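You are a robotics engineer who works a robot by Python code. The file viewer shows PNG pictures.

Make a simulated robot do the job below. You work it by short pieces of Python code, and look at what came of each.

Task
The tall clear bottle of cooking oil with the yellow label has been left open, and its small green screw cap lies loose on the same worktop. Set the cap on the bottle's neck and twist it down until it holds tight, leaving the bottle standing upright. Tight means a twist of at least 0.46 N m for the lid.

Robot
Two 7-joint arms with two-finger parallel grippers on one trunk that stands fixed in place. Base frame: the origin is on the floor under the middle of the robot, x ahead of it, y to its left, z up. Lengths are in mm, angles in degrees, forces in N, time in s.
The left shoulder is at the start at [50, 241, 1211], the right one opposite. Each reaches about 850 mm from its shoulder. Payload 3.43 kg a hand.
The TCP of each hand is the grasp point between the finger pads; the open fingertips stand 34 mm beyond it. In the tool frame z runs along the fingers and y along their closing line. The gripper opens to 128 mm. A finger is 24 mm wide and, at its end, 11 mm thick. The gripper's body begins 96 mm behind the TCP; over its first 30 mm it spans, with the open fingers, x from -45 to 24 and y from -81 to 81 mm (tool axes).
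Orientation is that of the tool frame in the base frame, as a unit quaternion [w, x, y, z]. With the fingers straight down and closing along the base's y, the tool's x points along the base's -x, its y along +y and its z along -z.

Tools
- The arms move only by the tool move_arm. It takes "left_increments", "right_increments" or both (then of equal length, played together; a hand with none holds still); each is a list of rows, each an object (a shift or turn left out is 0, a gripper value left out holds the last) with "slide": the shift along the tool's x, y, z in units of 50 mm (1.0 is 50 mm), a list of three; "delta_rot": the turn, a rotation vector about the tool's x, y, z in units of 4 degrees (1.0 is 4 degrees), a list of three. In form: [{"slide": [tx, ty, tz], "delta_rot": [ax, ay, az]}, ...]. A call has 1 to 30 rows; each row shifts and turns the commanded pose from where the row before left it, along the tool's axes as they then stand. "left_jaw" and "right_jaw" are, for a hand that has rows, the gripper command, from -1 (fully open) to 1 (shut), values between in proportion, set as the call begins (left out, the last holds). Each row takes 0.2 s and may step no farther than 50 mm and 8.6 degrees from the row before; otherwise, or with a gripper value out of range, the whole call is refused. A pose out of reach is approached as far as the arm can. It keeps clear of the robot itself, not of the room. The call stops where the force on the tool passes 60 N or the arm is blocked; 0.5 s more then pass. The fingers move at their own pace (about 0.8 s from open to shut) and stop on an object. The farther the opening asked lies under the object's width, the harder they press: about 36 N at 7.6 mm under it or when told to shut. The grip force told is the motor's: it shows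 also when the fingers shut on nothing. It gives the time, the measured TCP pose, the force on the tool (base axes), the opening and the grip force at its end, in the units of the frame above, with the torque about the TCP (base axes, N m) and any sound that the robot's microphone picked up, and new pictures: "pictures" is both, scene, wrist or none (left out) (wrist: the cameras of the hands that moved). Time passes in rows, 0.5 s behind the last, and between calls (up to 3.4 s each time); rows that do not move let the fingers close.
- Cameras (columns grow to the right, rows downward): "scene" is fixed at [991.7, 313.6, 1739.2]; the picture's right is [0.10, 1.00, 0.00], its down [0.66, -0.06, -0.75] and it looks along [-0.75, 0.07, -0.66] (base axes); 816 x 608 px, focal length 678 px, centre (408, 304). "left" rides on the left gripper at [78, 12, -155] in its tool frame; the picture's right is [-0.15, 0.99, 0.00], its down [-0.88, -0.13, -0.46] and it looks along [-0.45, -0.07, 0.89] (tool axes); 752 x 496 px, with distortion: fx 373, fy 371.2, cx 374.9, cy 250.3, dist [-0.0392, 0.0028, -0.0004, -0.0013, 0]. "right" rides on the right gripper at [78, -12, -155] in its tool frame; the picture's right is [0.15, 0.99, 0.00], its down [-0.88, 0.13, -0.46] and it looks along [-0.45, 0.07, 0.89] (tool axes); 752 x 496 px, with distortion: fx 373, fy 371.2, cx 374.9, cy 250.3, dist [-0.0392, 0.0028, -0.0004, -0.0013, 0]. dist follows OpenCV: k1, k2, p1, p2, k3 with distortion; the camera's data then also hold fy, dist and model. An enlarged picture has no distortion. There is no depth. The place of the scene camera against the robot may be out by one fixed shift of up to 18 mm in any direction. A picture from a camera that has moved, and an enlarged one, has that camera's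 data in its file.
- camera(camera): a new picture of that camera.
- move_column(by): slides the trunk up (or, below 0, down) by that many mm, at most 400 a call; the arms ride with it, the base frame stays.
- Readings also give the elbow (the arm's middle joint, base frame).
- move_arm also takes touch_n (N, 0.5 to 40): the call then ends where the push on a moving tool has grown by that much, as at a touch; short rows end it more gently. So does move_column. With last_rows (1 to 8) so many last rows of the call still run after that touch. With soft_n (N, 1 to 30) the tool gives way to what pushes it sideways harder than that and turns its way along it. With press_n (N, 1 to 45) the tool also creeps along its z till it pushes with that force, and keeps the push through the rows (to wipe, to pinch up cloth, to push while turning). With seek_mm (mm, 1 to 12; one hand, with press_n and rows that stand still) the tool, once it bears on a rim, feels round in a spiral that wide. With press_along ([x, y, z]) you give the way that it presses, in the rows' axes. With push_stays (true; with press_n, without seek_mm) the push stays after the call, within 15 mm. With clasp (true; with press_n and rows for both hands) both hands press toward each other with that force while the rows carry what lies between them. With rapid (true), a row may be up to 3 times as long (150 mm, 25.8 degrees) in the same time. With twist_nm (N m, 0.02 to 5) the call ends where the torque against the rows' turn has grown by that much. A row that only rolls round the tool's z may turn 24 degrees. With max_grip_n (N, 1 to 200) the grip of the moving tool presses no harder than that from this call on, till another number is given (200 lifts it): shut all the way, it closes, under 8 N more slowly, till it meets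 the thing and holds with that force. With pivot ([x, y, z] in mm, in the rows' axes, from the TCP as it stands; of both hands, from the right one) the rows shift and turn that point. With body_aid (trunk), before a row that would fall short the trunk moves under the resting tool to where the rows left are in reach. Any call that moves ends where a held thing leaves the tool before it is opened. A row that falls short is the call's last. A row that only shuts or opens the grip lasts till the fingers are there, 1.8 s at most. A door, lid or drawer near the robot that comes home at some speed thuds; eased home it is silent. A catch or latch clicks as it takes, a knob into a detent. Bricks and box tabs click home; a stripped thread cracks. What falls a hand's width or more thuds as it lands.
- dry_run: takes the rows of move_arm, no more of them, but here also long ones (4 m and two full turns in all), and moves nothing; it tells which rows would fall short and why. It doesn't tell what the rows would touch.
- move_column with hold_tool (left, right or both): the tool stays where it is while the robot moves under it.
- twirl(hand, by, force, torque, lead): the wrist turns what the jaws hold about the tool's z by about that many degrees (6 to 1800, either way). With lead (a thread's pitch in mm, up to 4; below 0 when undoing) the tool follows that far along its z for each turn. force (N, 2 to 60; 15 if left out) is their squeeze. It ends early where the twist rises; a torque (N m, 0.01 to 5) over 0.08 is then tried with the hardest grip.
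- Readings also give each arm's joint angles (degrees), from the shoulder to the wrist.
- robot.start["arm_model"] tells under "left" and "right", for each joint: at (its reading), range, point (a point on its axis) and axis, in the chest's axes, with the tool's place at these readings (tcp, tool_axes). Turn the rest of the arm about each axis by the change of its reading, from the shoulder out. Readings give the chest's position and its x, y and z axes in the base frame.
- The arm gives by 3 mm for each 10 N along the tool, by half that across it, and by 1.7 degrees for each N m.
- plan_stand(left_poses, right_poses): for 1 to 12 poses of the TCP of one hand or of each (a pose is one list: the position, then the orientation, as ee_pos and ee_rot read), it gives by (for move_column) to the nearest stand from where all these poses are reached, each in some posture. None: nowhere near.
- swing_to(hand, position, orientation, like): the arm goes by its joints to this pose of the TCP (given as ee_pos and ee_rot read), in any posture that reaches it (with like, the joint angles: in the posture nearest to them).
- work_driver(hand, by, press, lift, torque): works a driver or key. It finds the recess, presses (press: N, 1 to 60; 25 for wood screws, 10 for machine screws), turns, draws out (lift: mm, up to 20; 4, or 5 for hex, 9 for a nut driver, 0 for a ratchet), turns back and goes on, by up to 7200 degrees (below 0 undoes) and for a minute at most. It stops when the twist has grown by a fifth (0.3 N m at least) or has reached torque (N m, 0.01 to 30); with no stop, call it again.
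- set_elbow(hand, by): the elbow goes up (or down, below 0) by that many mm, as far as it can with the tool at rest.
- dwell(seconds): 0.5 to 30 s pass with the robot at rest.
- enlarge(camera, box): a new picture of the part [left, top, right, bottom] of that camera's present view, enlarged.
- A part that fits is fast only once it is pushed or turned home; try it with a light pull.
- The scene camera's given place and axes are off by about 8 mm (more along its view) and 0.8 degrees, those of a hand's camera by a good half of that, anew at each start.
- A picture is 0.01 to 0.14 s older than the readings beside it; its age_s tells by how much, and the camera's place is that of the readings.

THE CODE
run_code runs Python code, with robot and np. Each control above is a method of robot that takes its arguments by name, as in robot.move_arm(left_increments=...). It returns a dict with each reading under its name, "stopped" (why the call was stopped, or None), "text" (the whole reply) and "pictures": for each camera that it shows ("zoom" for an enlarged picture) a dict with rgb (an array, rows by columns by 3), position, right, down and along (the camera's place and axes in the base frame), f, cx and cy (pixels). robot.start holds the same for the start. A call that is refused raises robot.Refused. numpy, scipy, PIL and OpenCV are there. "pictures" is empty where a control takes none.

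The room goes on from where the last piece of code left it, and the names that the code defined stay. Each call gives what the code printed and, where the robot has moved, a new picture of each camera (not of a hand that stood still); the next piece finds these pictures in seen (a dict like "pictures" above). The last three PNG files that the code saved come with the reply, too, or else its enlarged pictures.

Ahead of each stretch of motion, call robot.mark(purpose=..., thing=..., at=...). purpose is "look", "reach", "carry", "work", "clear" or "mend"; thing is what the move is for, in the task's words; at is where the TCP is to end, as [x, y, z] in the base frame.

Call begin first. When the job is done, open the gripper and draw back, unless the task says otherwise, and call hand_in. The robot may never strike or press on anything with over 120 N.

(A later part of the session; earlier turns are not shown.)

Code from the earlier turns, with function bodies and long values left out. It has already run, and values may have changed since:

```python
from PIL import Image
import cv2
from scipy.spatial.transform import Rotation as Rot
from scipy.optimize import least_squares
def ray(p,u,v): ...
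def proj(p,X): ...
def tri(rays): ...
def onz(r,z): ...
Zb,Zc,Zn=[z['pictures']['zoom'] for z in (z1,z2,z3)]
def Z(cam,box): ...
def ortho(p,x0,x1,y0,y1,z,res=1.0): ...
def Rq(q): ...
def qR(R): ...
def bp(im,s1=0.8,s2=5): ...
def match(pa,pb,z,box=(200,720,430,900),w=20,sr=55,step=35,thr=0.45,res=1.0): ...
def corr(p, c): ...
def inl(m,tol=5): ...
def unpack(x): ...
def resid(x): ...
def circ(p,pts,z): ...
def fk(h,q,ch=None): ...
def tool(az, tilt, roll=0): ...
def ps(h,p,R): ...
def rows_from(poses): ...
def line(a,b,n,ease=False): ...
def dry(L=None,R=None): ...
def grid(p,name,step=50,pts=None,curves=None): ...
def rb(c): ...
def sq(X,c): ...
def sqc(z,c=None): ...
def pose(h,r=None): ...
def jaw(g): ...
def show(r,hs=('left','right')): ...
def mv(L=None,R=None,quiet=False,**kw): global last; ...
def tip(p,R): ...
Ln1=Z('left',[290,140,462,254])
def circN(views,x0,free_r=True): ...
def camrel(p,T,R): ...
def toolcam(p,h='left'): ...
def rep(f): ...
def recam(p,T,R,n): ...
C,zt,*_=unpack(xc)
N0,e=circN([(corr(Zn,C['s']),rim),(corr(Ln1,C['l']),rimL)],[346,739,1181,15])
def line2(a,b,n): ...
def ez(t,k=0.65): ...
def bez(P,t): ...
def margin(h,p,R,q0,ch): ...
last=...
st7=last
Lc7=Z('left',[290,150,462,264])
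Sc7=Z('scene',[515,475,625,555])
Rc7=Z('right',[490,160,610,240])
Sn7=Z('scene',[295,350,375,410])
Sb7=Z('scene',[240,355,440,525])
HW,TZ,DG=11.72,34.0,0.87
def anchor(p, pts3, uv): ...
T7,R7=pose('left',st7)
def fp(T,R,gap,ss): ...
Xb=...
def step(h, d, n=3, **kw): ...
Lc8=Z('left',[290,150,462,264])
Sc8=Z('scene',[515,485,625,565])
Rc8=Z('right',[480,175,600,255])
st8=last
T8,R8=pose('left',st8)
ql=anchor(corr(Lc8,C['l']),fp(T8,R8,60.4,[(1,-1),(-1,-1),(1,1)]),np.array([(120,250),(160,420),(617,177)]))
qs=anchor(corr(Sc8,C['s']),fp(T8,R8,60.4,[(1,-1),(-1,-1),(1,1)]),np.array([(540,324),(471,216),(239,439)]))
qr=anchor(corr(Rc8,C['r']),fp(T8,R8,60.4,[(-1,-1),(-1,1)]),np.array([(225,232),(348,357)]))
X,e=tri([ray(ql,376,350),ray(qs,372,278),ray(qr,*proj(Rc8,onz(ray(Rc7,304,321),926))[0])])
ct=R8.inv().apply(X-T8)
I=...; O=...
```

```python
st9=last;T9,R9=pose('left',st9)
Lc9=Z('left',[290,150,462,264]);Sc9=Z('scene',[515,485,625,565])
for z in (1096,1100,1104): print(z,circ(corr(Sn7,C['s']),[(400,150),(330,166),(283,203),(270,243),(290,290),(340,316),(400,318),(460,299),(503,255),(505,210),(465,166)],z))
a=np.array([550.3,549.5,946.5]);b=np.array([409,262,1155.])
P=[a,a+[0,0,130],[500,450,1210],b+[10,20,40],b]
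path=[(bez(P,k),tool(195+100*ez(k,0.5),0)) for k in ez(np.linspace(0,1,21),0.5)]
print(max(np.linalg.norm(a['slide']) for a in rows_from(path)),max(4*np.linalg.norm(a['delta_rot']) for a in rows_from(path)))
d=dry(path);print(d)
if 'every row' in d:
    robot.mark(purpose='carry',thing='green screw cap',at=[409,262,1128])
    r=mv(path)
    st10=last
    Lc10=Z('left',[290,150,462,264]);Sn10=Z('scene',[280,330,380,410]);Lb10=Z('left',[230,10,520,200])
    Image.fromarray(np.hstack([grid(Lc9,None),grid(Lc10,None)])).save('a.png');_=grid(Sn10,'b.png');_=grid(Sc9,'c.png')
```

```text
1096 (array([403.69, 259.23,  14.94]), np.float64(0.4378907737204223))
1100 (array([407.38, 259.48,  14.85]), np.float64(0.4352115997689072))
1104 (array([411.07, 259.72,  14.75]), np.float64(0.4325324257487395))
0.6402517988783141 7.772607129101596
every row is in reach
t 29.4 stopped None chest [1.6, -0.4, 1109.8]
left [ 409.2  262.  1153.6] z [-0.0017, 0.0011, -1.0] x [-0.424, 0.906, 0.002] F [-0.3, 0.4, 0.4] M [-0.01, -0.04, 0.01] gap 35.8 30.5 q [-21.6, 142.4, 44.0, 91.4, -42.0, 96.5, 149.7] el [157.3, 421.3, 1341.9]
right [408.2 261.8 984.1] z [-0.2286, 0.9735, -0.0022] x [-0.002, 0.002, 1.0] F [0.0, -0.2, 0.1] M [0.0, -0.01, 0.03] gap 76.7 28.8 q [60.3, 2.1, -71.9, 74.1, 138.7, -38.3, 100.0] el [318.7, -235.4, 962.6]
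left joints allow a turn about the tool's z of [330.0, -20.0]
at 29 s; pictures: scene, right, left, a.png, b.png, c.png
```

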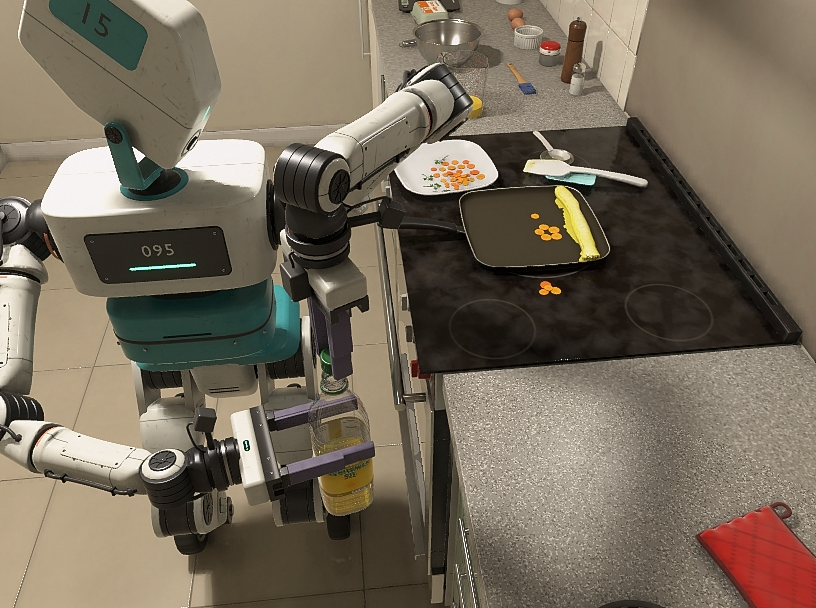

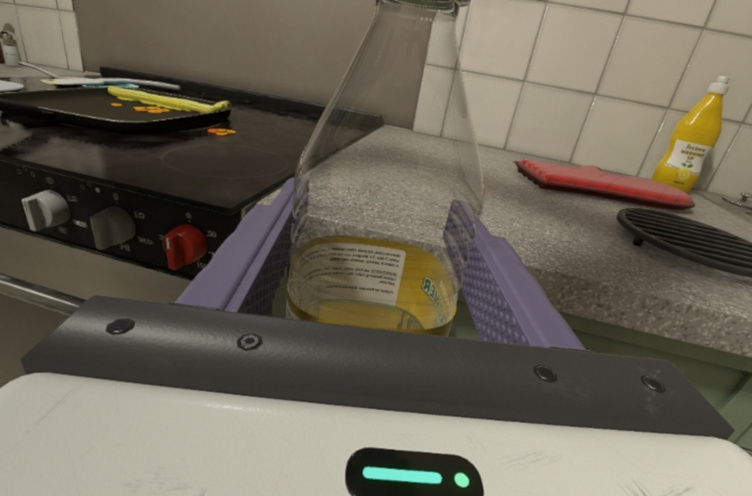

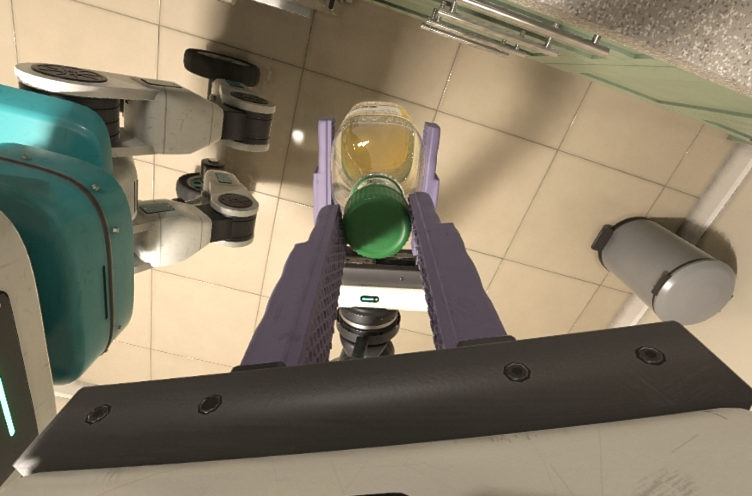

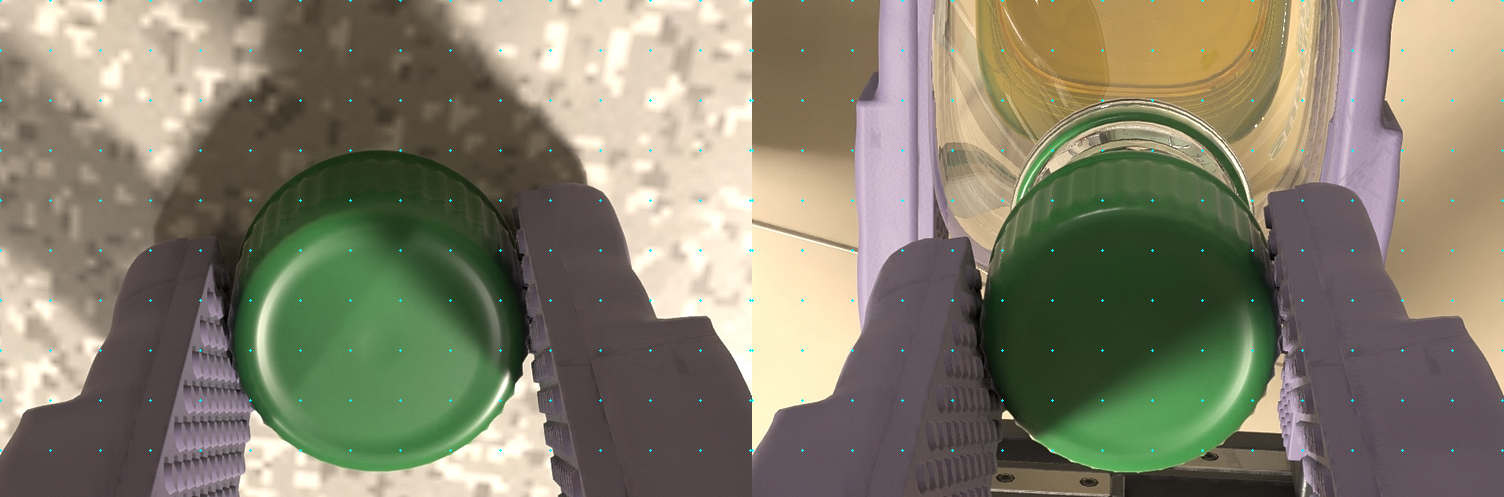

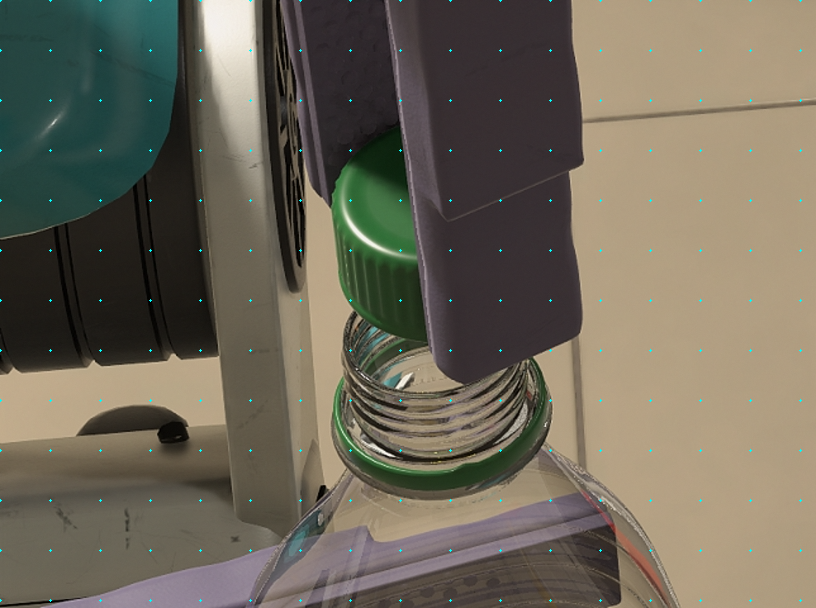

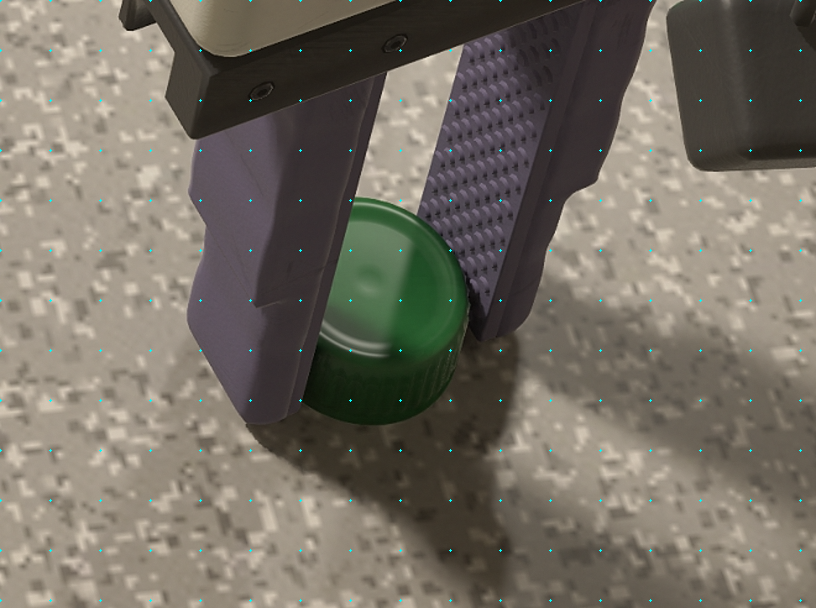

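```python
nA,QA=camrel(ql,T8,R8)
def lcam(p,T,R):
    q=dict(p);q['position']=T+R.apply(nA);q['right'],q['down'],q['along']=(R*QA).as_matrix().T;return q
qs9=anchor(corr(Sc9,C['s']),fp(T9,R9,35.8,[(1,-1),(1,1)]),np.array([(479,344),(297,416)]))
X,e=tri([ray(lcam(Lc9,T9,R9),379,341),ray(qs9,369,281)]);print('cap top in tool',R9.inv().apply(X-T9),e)
T10,R10=pose('left',st10);q10=lcam(Lc10,T10,R10)
cbL=[(379,150),(320,164),(270,202),(243,248),(440,164),(487,197),(513,238)]
for z in (35,36,37):
    c,e=circ(q10,cbL,T10[2]-z);print(z,c,e,R10.inv().apply(np.r_[c[:2],T10[2]-z]-T10))
print([R10.inv().apply(onz(ray(q10,379,341),T10[2]-z)-T10) for z in (17.4,18,19)])
cb=np.r_[circ(q10,cbL,T10[2]-35.5)[0][:2],T10[2]-35.5];rcap=circ(q10,cbL,T10[2]-35.5)[0][2]
cbS=[(339,282),(347,305),(370,327),(400,339),(422,341)]
def anchor_circ(p,pts,c,r):
    f=least_squares(lambda d:[np.linalg.norm(onz(ray(corr(p,np.r_[d,0,0,0,0]),*a),c[2])[:2]-c[:2])-r for a in pts],[0.,0.]);print('anchor',f.x,f.fun)
    return corr(p,np.r_[f.x,0,0,0,0]),f.x
s10,ds10=anchor_circ(corr(Sn10,C['s']),cbS,cb,rcap)
rbL=[(380,108),(330,119),(295,142),(272,178),(430,119),(467,146),(488,180)]
rbS=[(335,425),(345,455),(375,480),(420,491),(470,487),(515,466),(542,435),(547,410)]
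RB,e=circN([(q10,rbL),(s10,rbS)],[409,262,1080,18]);print('ring',RB,e,'cap',cb)
print('rim',circ(s10,[(343,345),(352,375),(385,397),(430,402),(480,393),(349,320)],RB[2]+20.2))
def cir(c,r,n=60):
    t=np.linspace(0,2*np.pi,n);return np.stack([c[0]+r*np.cos(t),c[1]+r*np.sin(t),0*t+c[2]],1)
cs=[cir(cb,rcap),cir(RB,RB[3]),cir(RB[:3]+[0,0,20.2],14.8)]
_=grid(Lc10,'a.png',0,curves=[proj(q10,c) for c in cs]);_=grid(Sn10,'b.png',0,pts=proj(s10,fp(T10,R10,35.8,[(1,1),(1,-1),(-1,1),(-1,-1)])),curves=[proj(s10,c) for c in cs])
Bn=np.array([RB[0],RB[1],13,40.4,3.3,0,0,40.4]);dz=RB[2]-1161.3
Sb10=Z('scene',[240,355,440,525])
cs=[sqc(z+dz,Bn) for z in (964,1043)]
Image.fromarray(np.hstack([grid(Lb10,None,0,curves=[proj(lcam(Lb10,T10,R10),c) for c in cs]),grid(Sb10,None,0,curves=[proj(corr(corr(Sb10,C['s']),np.r_[ds10,0,0,0,0]),c) for c in cs])[100:597]])).save('c.png')
```

```text
anchor [-0.61 -1.62] [-0.2  1.2  0.2 -1.2]
cap top in tool [ 1.13  0.07 18.19] [np.float64(0.5106219215948177), np.float64(0.5106219215948138)]
35 [408.67 263.47  17.85] 0.148792791376696 [ 1.5   0.18 35.  ]
36 [408.78 263.08  17.94] 0.1495777589081868 [ 1.1   0.12 36.  ]
37 [408.9  262.7   18.04] 0.15036272646081983 [ 0.7   0.06 37.  ]
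[array([ 2.03,  0.11, 17.4 ]), array([ 1.77,  0.07, 18.  ]), array([ 1.33,  0.  , 19.  ])]
anchor [ 0.26 -0.75] [-0.21  0.09  0.21  0.11 -0.27]
ring [ 410.12  259.45 1081.99   17.54] 1.0443722562361337 cap [ 408.72  263.28 1118.1 ]
rim (array([410.33, 260.21,  15.33]), np.float64(0.4894132909226201))
at 29 s; pictures: a.png, b.png, c.png
```

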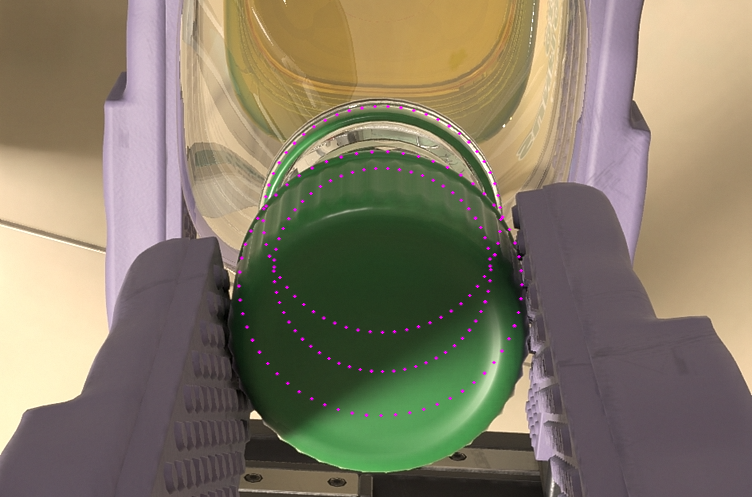

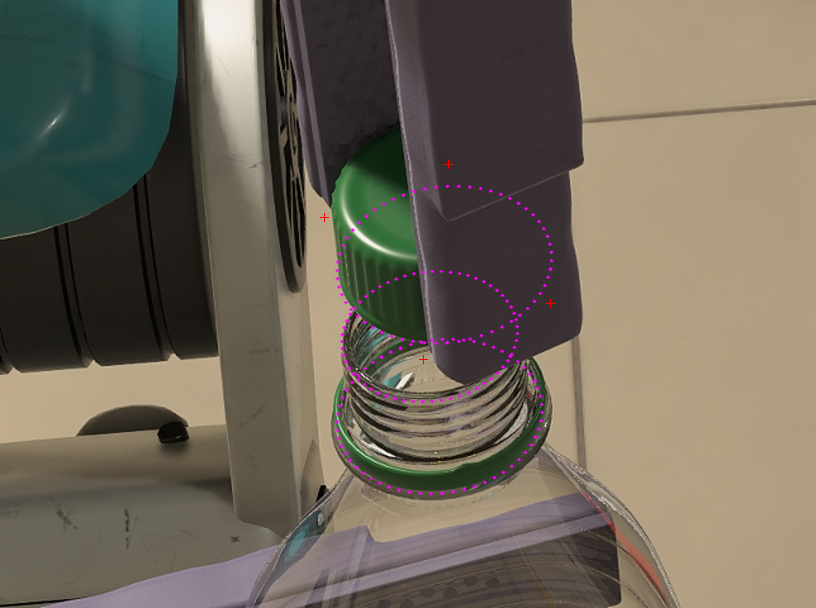

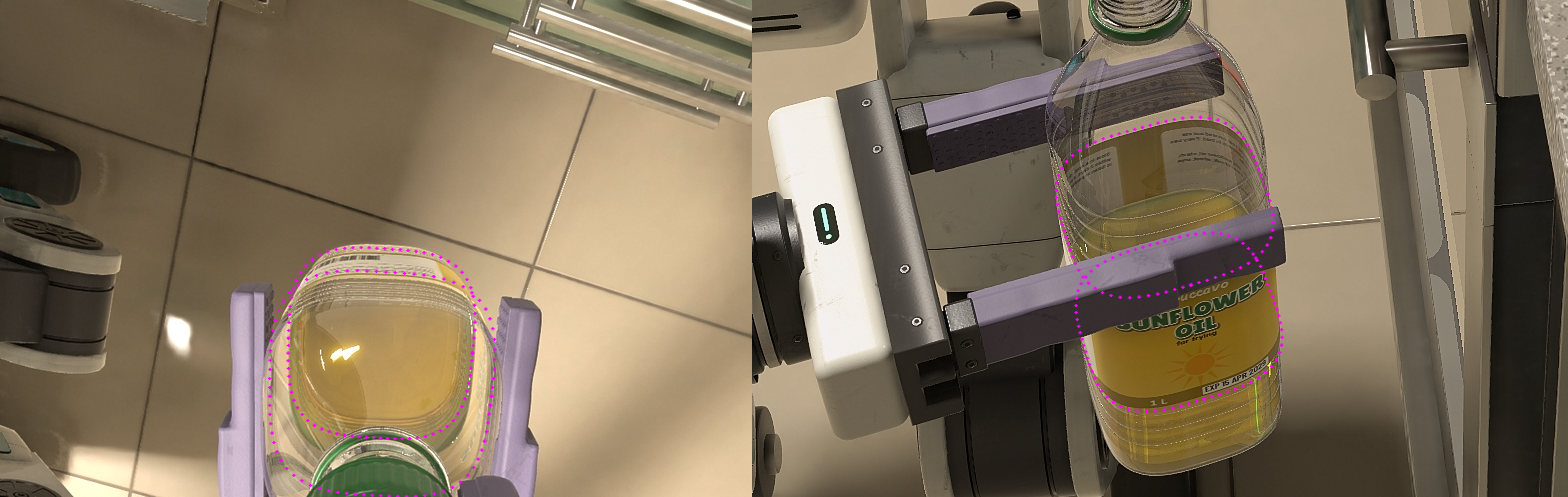

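```python
Lz10=Z('left',[335,160,420,216]);Sz10=Z('scene',[303,352,365,398])
_=grid(Lz10,'a.png');_=grid(Sz10,'b.png')
Image.fromarray(cv2.resize(Ln1['rgb'][60:308,186:562],None,fx=2,fy=2,interpolation=cv2.INTER_CUBIC)).save('c.png')
```

```text
at 29 s; pictures: a.png, b.png, c.png
```

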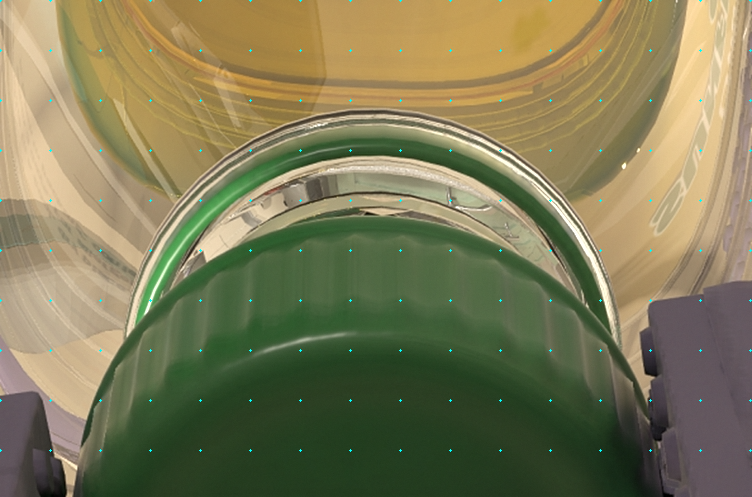

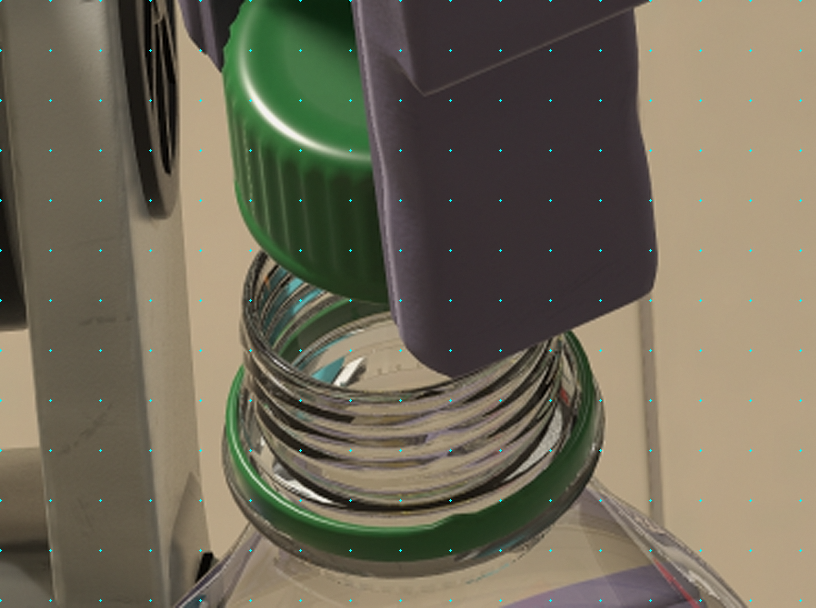

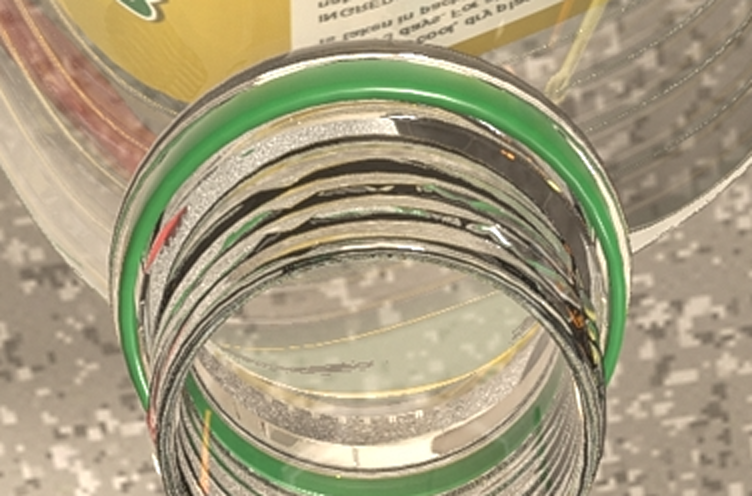

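```python
flL1=[(186+(u+.5)/2-.5,60+(v+.5)/2-.5) for u,v in [(375,39),(250,66),(160,135),(112,230),(108,280),(500,67),(590,143),(631,240)]]
flS1=[(252,270),(262,311),(310,358),(380,386),(450,395),(505,381),(545,345)]
F0,e=circN([(corr(Ln1,C['l']),flL1),(corr(Zn,C['s']),flS1)],[346,739,1158,19]);print('flange at start',F0,e,N0)
qz=lcam(Lz10,T10,R10)
cbL2=[(375,215),(300,226),(230,254),(170,296),(125,346),(450,225),(520,254),(580,303),(620,355)]
c,e=circ(qz,cbL2,T10[2]-35.5);print('cap',c,e);cb=np.r_[c[:2],T10[2]-35.5];rcap=c[2]
sz,dsz=anchor_circ(corr(Sz10,C['s']),[(236,205),(246,237),(275,268),(320,292),(385,304)],cb,rcap)
flL=[(375,109),(300,120),(230,154),(170,211),(135,282),(126,325),(450,120),(520,156),(580,218),(614,295)]
flS=[(223,440),(231,490),(268,538),(330,570),(400,579),(480,567),(550,529),(592,478),(605,420),(595,375)]
F1,e=circN([(qz,flL),(sz,flS)],[409,262,1078,19]);print('flange',F1,e)
zr=F1[2]+N0[2]-F0[2]
print('rim',zr,circ(corr(corr(Sn7,C['s']),np.r_[dsz,0,0,0,0]),[(400,150),(330,166),(283,203),(270,243),(290,290),(340,316),(400,318),(460,299),(503,255),(505,210),(465,166)],zr))
print('rim now',circ(sz,[(256,258),(241,305),(250,345),(290,381),(360,399),(430,392)],zr))
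print('offset',F1[:2]-cb[:2],'gap',cb[2]-zr)
```

```text
flange at start [ 346.78  738.47 1159.29   18.81] 0.39246180157389077 [ 346.71  738.45 1181.62   14.79]
cap [408.57 263.62  17.58] 0.13375954559360537
anchor [ 0.95 -1.11] [-0.19  0.13  0.09  0.02 -0.11]
flange [ 410.17  260.15 1081.44   18.33] 1.2381821778295858
rim 1103.7666063866027 (array([409.46, 260.69,  14.78]), np.float64(0.43323805900406853))
rim now (array([411.28, 259.31,  13.77]), np.float64(0.19131155456732962))
offset [ 1.6  -3.47] gap 14.33339361339722
at 29 s; pictures: none, as the robot has not moved
```

```python
for p,pts in ((qz,flL),(sz,flS)):
    print(circ(p,pts,F1[2]),np.array([np.linalg.norm(onz(ray(p,*a),F1[2])[:2]-F1[:2])-F1[3] for a in pts]))
def oc(p,c,r,z):
    im=ortho(p,c[0]-25,c[0]+25,c[1]-25,c[1]+25,z,0.1)[:500,:500].copy()
    for t in np.linspace(0,6.283,72): cv2.circle(im,(int(round(250+r*10*np.cos(t))),int(round(250+r*10*np.sin(t)))),1,(255,0,255),-1)
    return im
s7=corr(corr(Sn7,C['s']),np.r_[dsz,0,0,0,0])
Image.fromarray(np.vstack([np.hstack([oc(qz,F1,18.8,F1[2]),oc(sz,F1,18.8,F1[2]),oc(s7,F1,14.8,zr)]),np.hstack([oc(qz,cb,rcap,cb[2]),oc(sz,cb,rcap,cb[2]),oc(sz,F1,14.8,zr)])])).save('a.png')
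```

```text
(array([409.78, 259.95,  17.9 ]), np.float64(0.08049494911927368)) [-0.48 -0.39 -0.32 -0.15 -0.06  0.03 -0.55 -0.75 -0.87 -0.86]
(array([409.68, 260.62,  18.96]), np.float64(0.1221943264443226)) [ 0.22  0.07 -0.05 -0.06 -0.02  0.41  0.7   0.9   1.    1.24]
at 29 s; pictures: a.png
```

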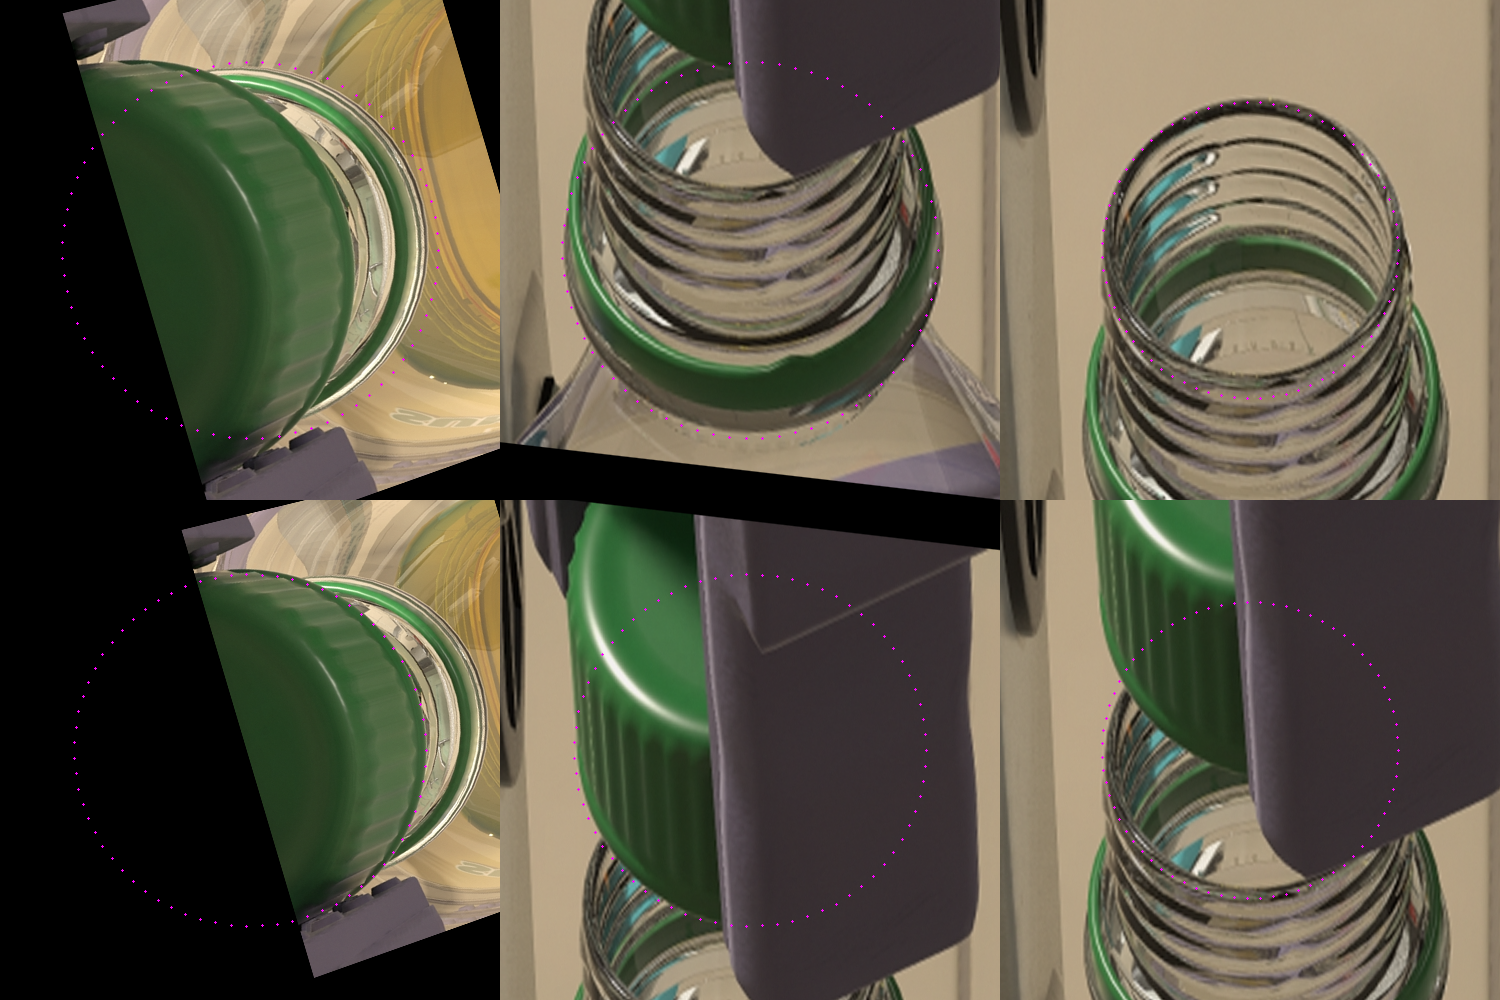

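```python
robot.mark(purpose='carry',thing='green screw cap',at=[410.5,258.5,1130])
r=step('left',R10.inv().apply([1.3,-3.6,-11]),3)
st11=last
Lc11=Z('left',[290,150,462,264]);Lz11=Z('left',[335,160,420,216]);Sz11=Z('scene',[303,352,365,398])
_=grid(Lz11,'a.png');_=grid(Sz11,'b.png')
```

```text
t 30.4 stopped None chest [1.6, -0.3, 1109.8]
left [ 410.1  259.  1143.5] z [-0.0017, 0.0011, -1.0] x [-0.423, 0.906, 0.002] F [0.5, -0.5, -0.3] M [-0.03, -0.01, -0.02] gap 35.8 30.6 q [-22.1, 142.4, 43.6, 92.9, -42.2, 94.7, 150.3] el [157.7, 416.9, 1342.7]
right [408.3 261.8 983.9] z [-0.2294, 0.9733, -0.0011] x [-0.001, 0.001, 1.0] F [0.4, -0.8, -0.2] M [0.02, -0.04, -0.02] gap 76.7 28.4 q [60.3, 2.1, -71.9, 74.1, 138.7, -38.3, 100.0] el [318.7, -235.4, 962.6]
left joints allow a turn about the tool's z of [330.0, -20.0]
at 30 s; pictures: scene, right, left, a.png, b.png
```

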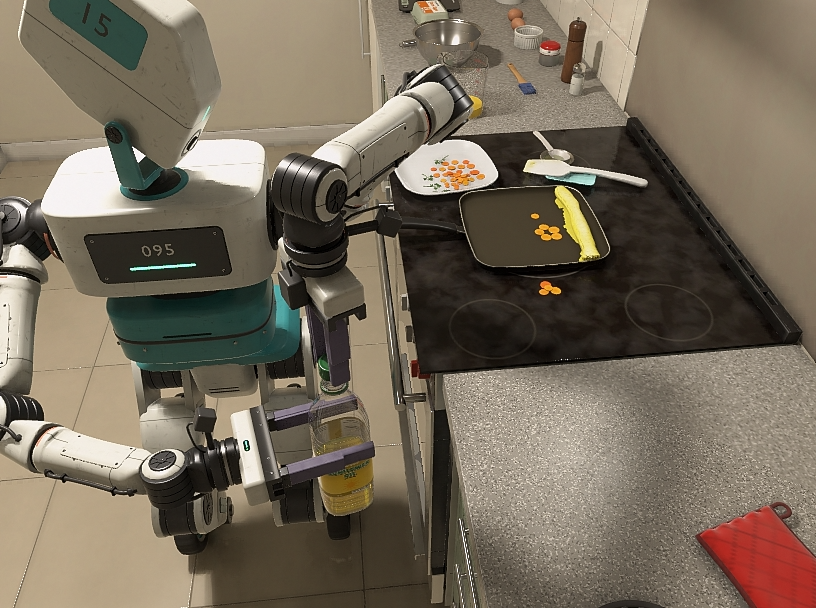

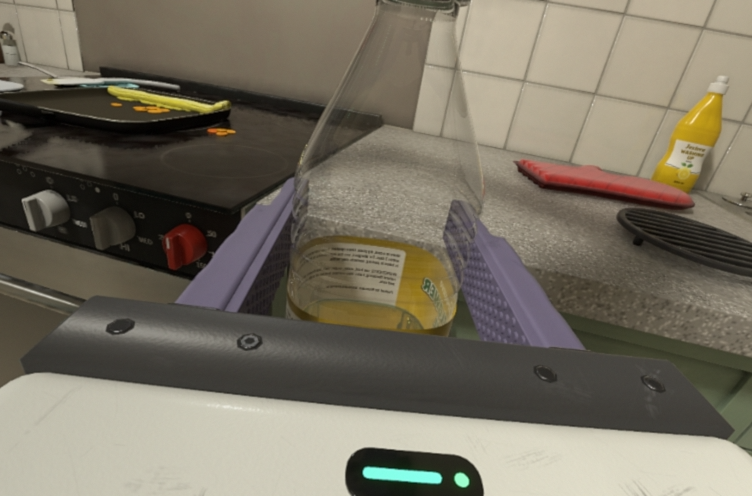

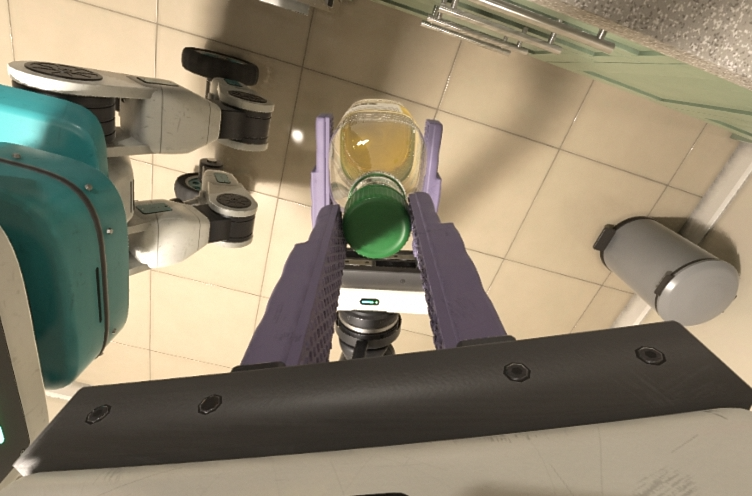

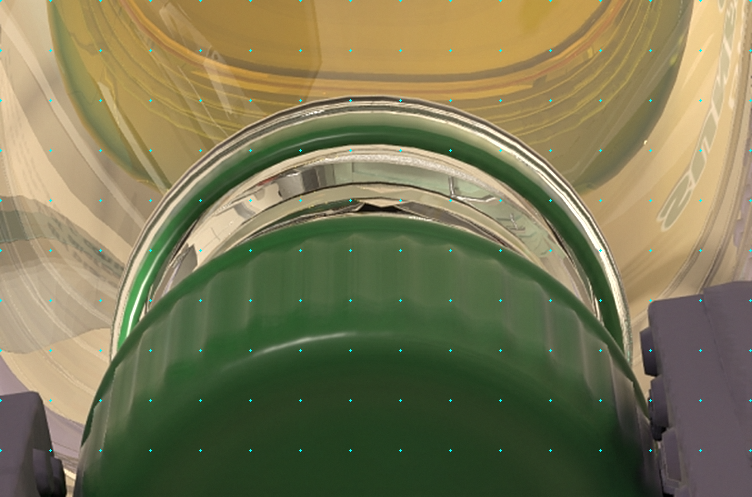

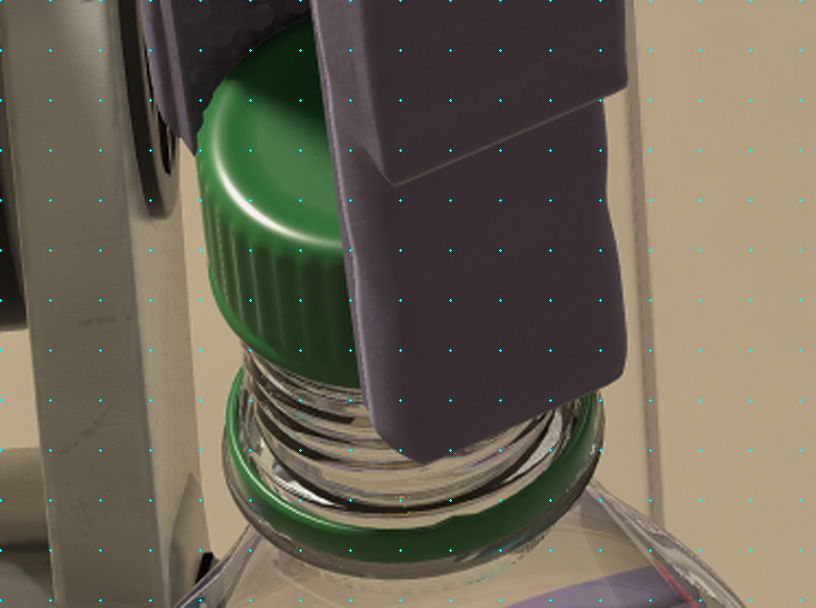

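```python
T11,R11=pose('left',st11);q=lcam(Lc11,T11,R11);qz=lcam(Lz11,T11,R11)
c,e=circ(q,cbL,T11[2]-36);cb=np.r_[c[:2],T11[2]-36];rcap=c[2]
sz,dsz=anchor_circ(corr(Sz11,C['s']),[(209,290),(219,322),(248,353),(293,377),(357,389)],cb,rcap)
flL=[(375,95),(300,105),(220,143),(160,201),(122,275),(111,345),(450,106),(530,146),(590,211),(624,290),(632,350)]
def ell(X,c):
    d=Rot.from_euler('z',-13,degrees=True).apply(X-c[:3]);return (np.hypot(d[0]/c[3],d[1]/c[4])-1)*18
f=least_squares(lambda c:[ell(onz(ray(p,*a),c[2]),c) for p,pts in ((qz,flL),(sz,flS)) for a in pts],[410,260,1080,18,19]);F1=f.x
print(F1,np.abs(f.fun).max(),'cap',cb,'off',F1[:2]-cb[:2],'gap',cb[2]-F1[2]-22.3)
off=F1[:2]-cb[:2]
if np.linalg.norm(off)<1.5:
    o=R11.inv().apply(np.r_[off,0])
    p=[O,(o+[0,0,1.5],I)]+[(o+[0,0,1.5+1.2*k],I) for k in range(1,17)]
    r=mv(p,touch_n=3);print(r['text'].split('\n')[0])
    Lz12=Z('left',[335,160,420,216]);Sz12=Z('scene',[303,352,365,398])
    _=grid(Lz12,'a.png');_=grid(Sz12,'b.png')
```

```text
anchor [ 0.76 -0.74] [-0.22  0.14  0.12  0.03 -0.13]
[ 409.86  260.05 1080.4    18.16   18.61] 0.8335547583460383 cap [ 409.68  260.08 1107.5 ] off [ 0.17 -0.03] gap 4.796654471438341
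t 34.3 stopped stopped in row 17 (left hand): the force on the tool changed by as much as was asked; the commanded pose now lies on the row's line, as far along as the tool got chest [1.7, -0.3, 1109.8]
left [ 411.   259.1 1125.4] z [0.0, 0.0, -1.0] x [-0.423, 0.906, 0.0] F [0.3, -0.8, -1.4] M [-0.02, -0.06, -0.01] gap 35.8 30.7 q [-22.5, 141.6, 42.4, 95.6, -43.0, 91.8, 151.0] el [160.5, 423.3, 1334.7]
right [409.8 261.4 981.7] z [-0.2275, 0.9738, 0.0013] x [0.003, -0.001, 1.0] F [-1.4, -0.1, 0.2] M [0.0, 0.02, -0.01] gap 76.7 29.3 q [60.1, 2.1, -71.8, 73.9, 138.8, -38.5, 99.8] el [322.1, -232.8, 960.4]
left joints allow a turn about the tool's z of [340.0, -20.0]
stopped in row 17 (left hand) the force on the tool changed by as much as was asked; the commanded pose now lies on the row's line, as far along as the tool got
time_s: 34.3
at 34 s; pictures: scene, right, left, a.png, b.png
```

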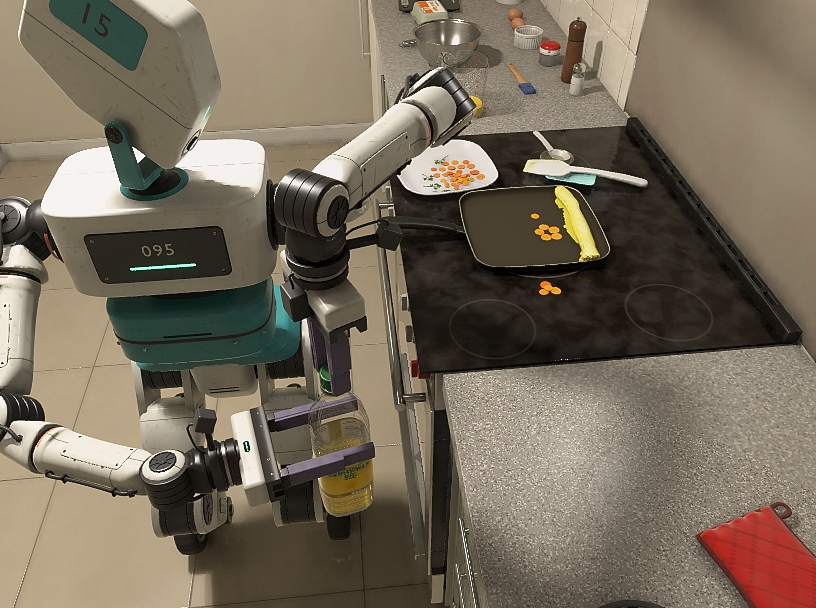

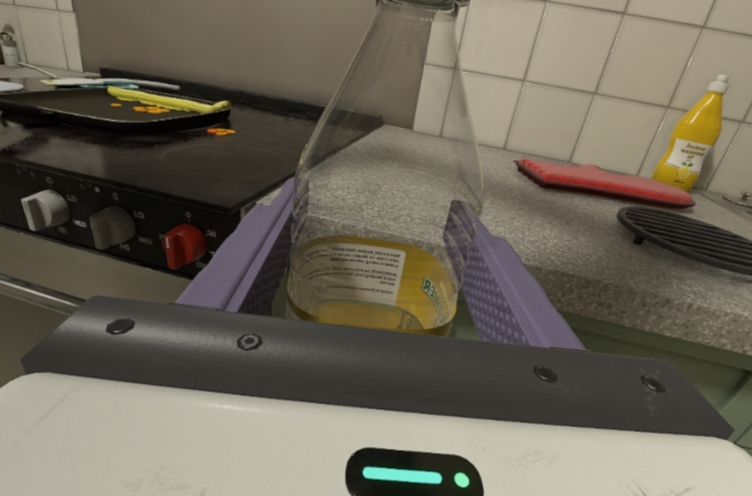

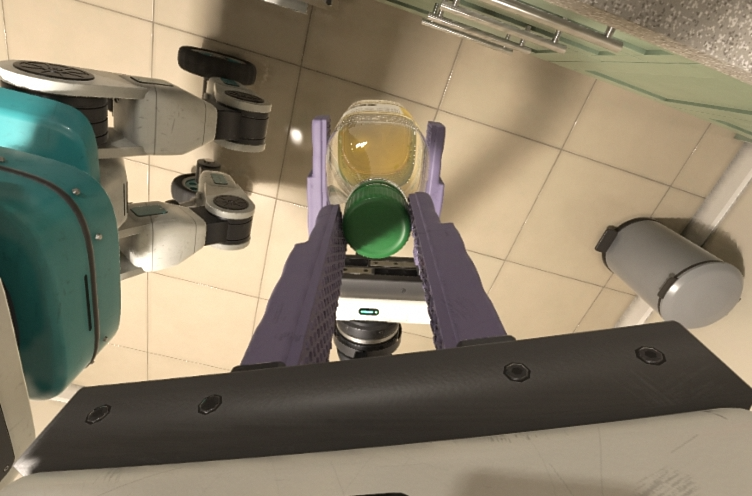

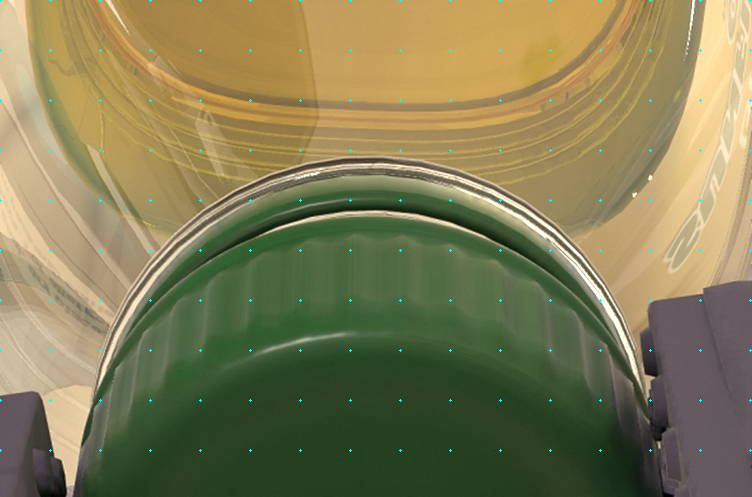

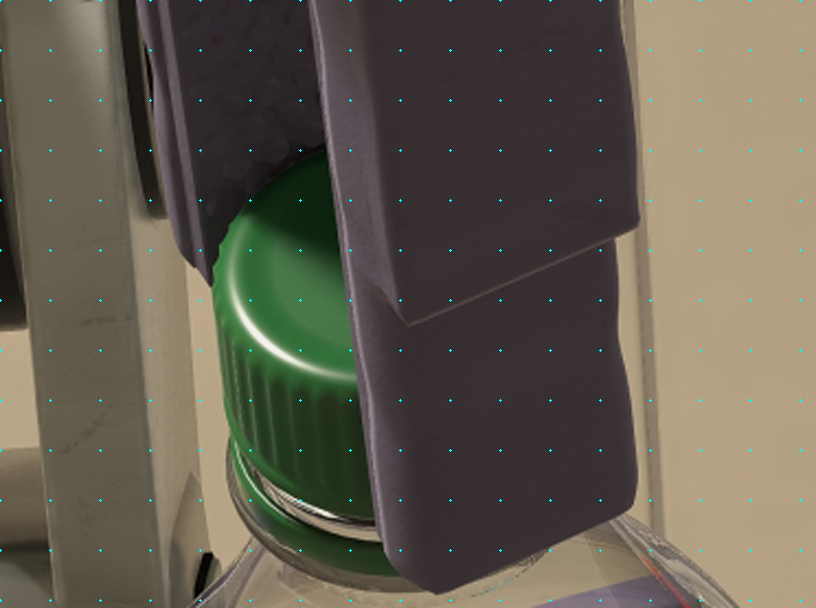

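```python
def turn(angs,lead=0,**kw):
    global last
    last=robot.move_arm(left_increments=[{'slide':[0,0,lead*a/360/50],'delta_rot':[0,0,a/4]} for a in angs],**kw);show(last);return last
def looks():
    a=Z('left',[290,120,462,264]);b=Z('scene',[295,350,375,410])
    grid(a,'a.png',0);grid(b,'b.png',0);return a,b
robot.mark(purpose='work',thing='green screw cap',at=[410.5,260,1121])
r=turn([8]+[16]*14+[8],pivot=[1.2,0.1,0],press_n=4,twist_nm=0.2)
La,Sa=looks()
```

```text
t 37.9 stopped None chest [1.6, -0.4, 1109.8]
left [ 411.3  260.  1122.6] z [0.0001, -0.0045, -1.0] x [-0.578, -0.816, 0.004] F [0.6, -1.8, 2.6] M [-0.24, 0.09, 0.04] gap 35.8 30.4 q [-42.3, 131.8, 71.9, 96.1, -57.0, 105.0, -78.2] el [202.1, 461.9, 1269.4]
right [409.8 262.8 981.6] z [-0.2264, 0.974, -0.0022] x [-0.002, 0.002, 1.0] F [-0.3, 1.2, -1.4] M [-0.01, -0.08, -0.06] gap 76.7 29.0 q [60.1, 2.1, -71.8, 73.9, 138.6, -38.3, 99.8] el [322.1, -232.8, 960.4]
left joints allow a turn about the tool's z of [100.0, -260.0]
at 38 s; pictures: scene, right, left, a.png, b.png
```

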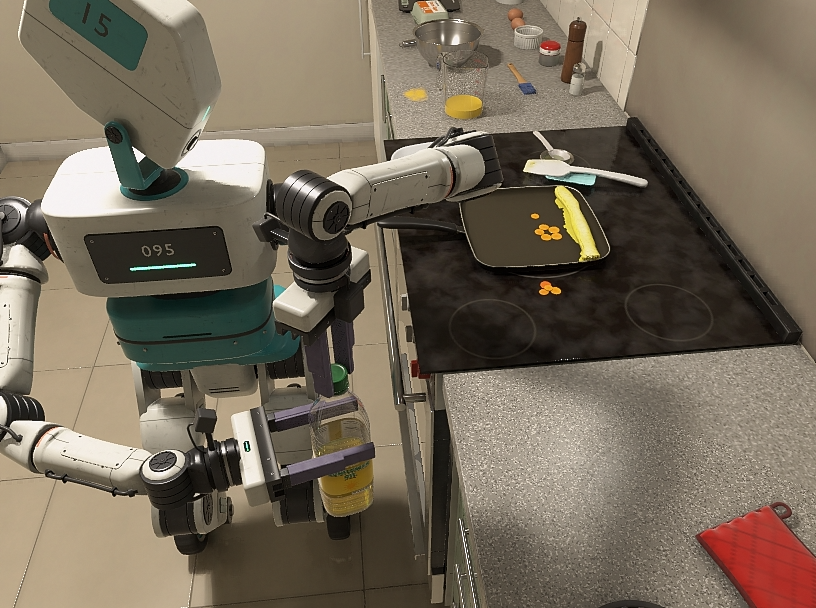

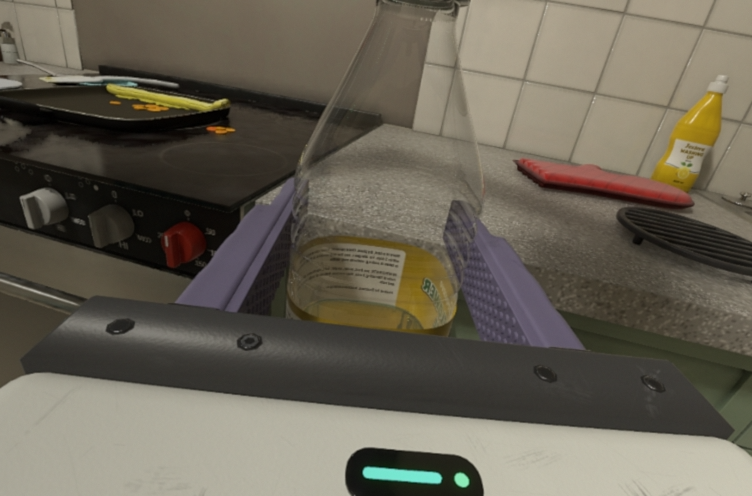

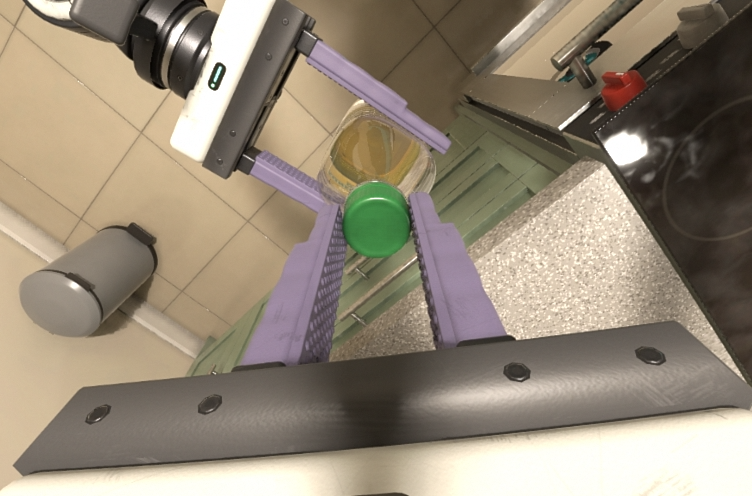

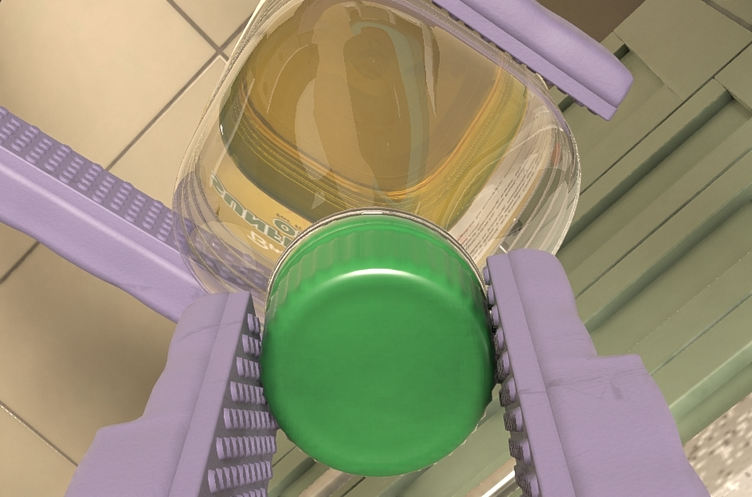

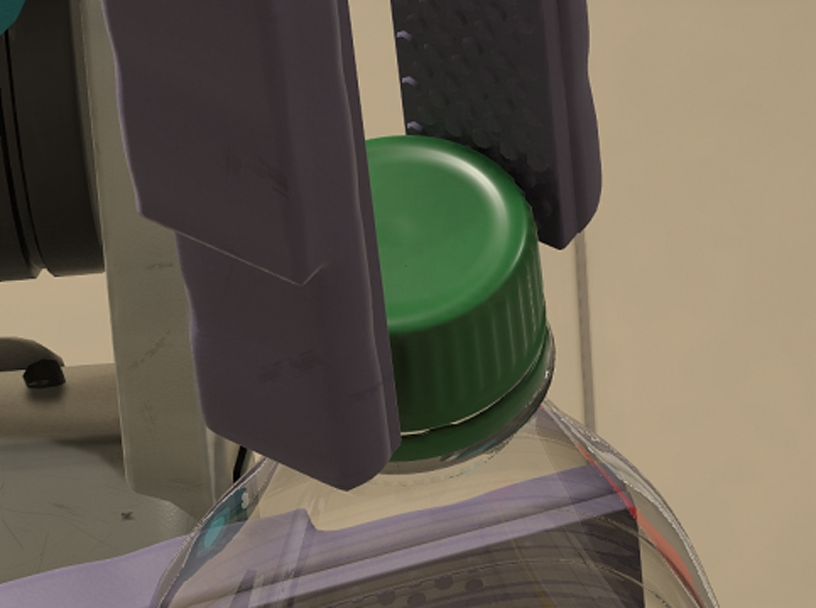

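```python
r=turn([7]+[11]*7+[6],pivot=[1.2,0.1,0],press_n=4,twist_nm=0.25)
La,Sa=looks()
```

```text
t 38.9 stopped stopped in row 3 (left hand): the torque grew by the amount asked; the commanded pose is now the measured one chest [1.8, -0.2, 1109.8]
left [ 410.7  260.3 1123. ] z [-0.003, -0.0033, -1.0] x [-0.752, -0.659, 0.004] F [0.1, -0.1, -0.1] M [0.02, 0.02, -0.52] gap 35.8 30.7 q [-42.4, 131.8, 71.9, 96.1, -57.1, 105.0, -91.6] el [202.1, 461.9, 1269.4]
right [409.7 262.6 981.1] z [-0.2294, 0.9733, -0.0033] x [-0.003, 0.003, 1.0] F [0.5, 0.9, 0.1] M [0.03, -0.02, 0.51] gap 76.7 28.8 q [60.1, 1.8, -71.7, 73.5, 138.7, -38.9, 99.6] el [323.5, -231.0, 963.3]
left joints allow a turn about the tool's z of [80.0, -280.0]
stopped in row 3 (left hand) the torque grew by the amount asked; the commanded pose is now the measured one
at 39 s; pictures: scene, right, left, a.png, b.png
```

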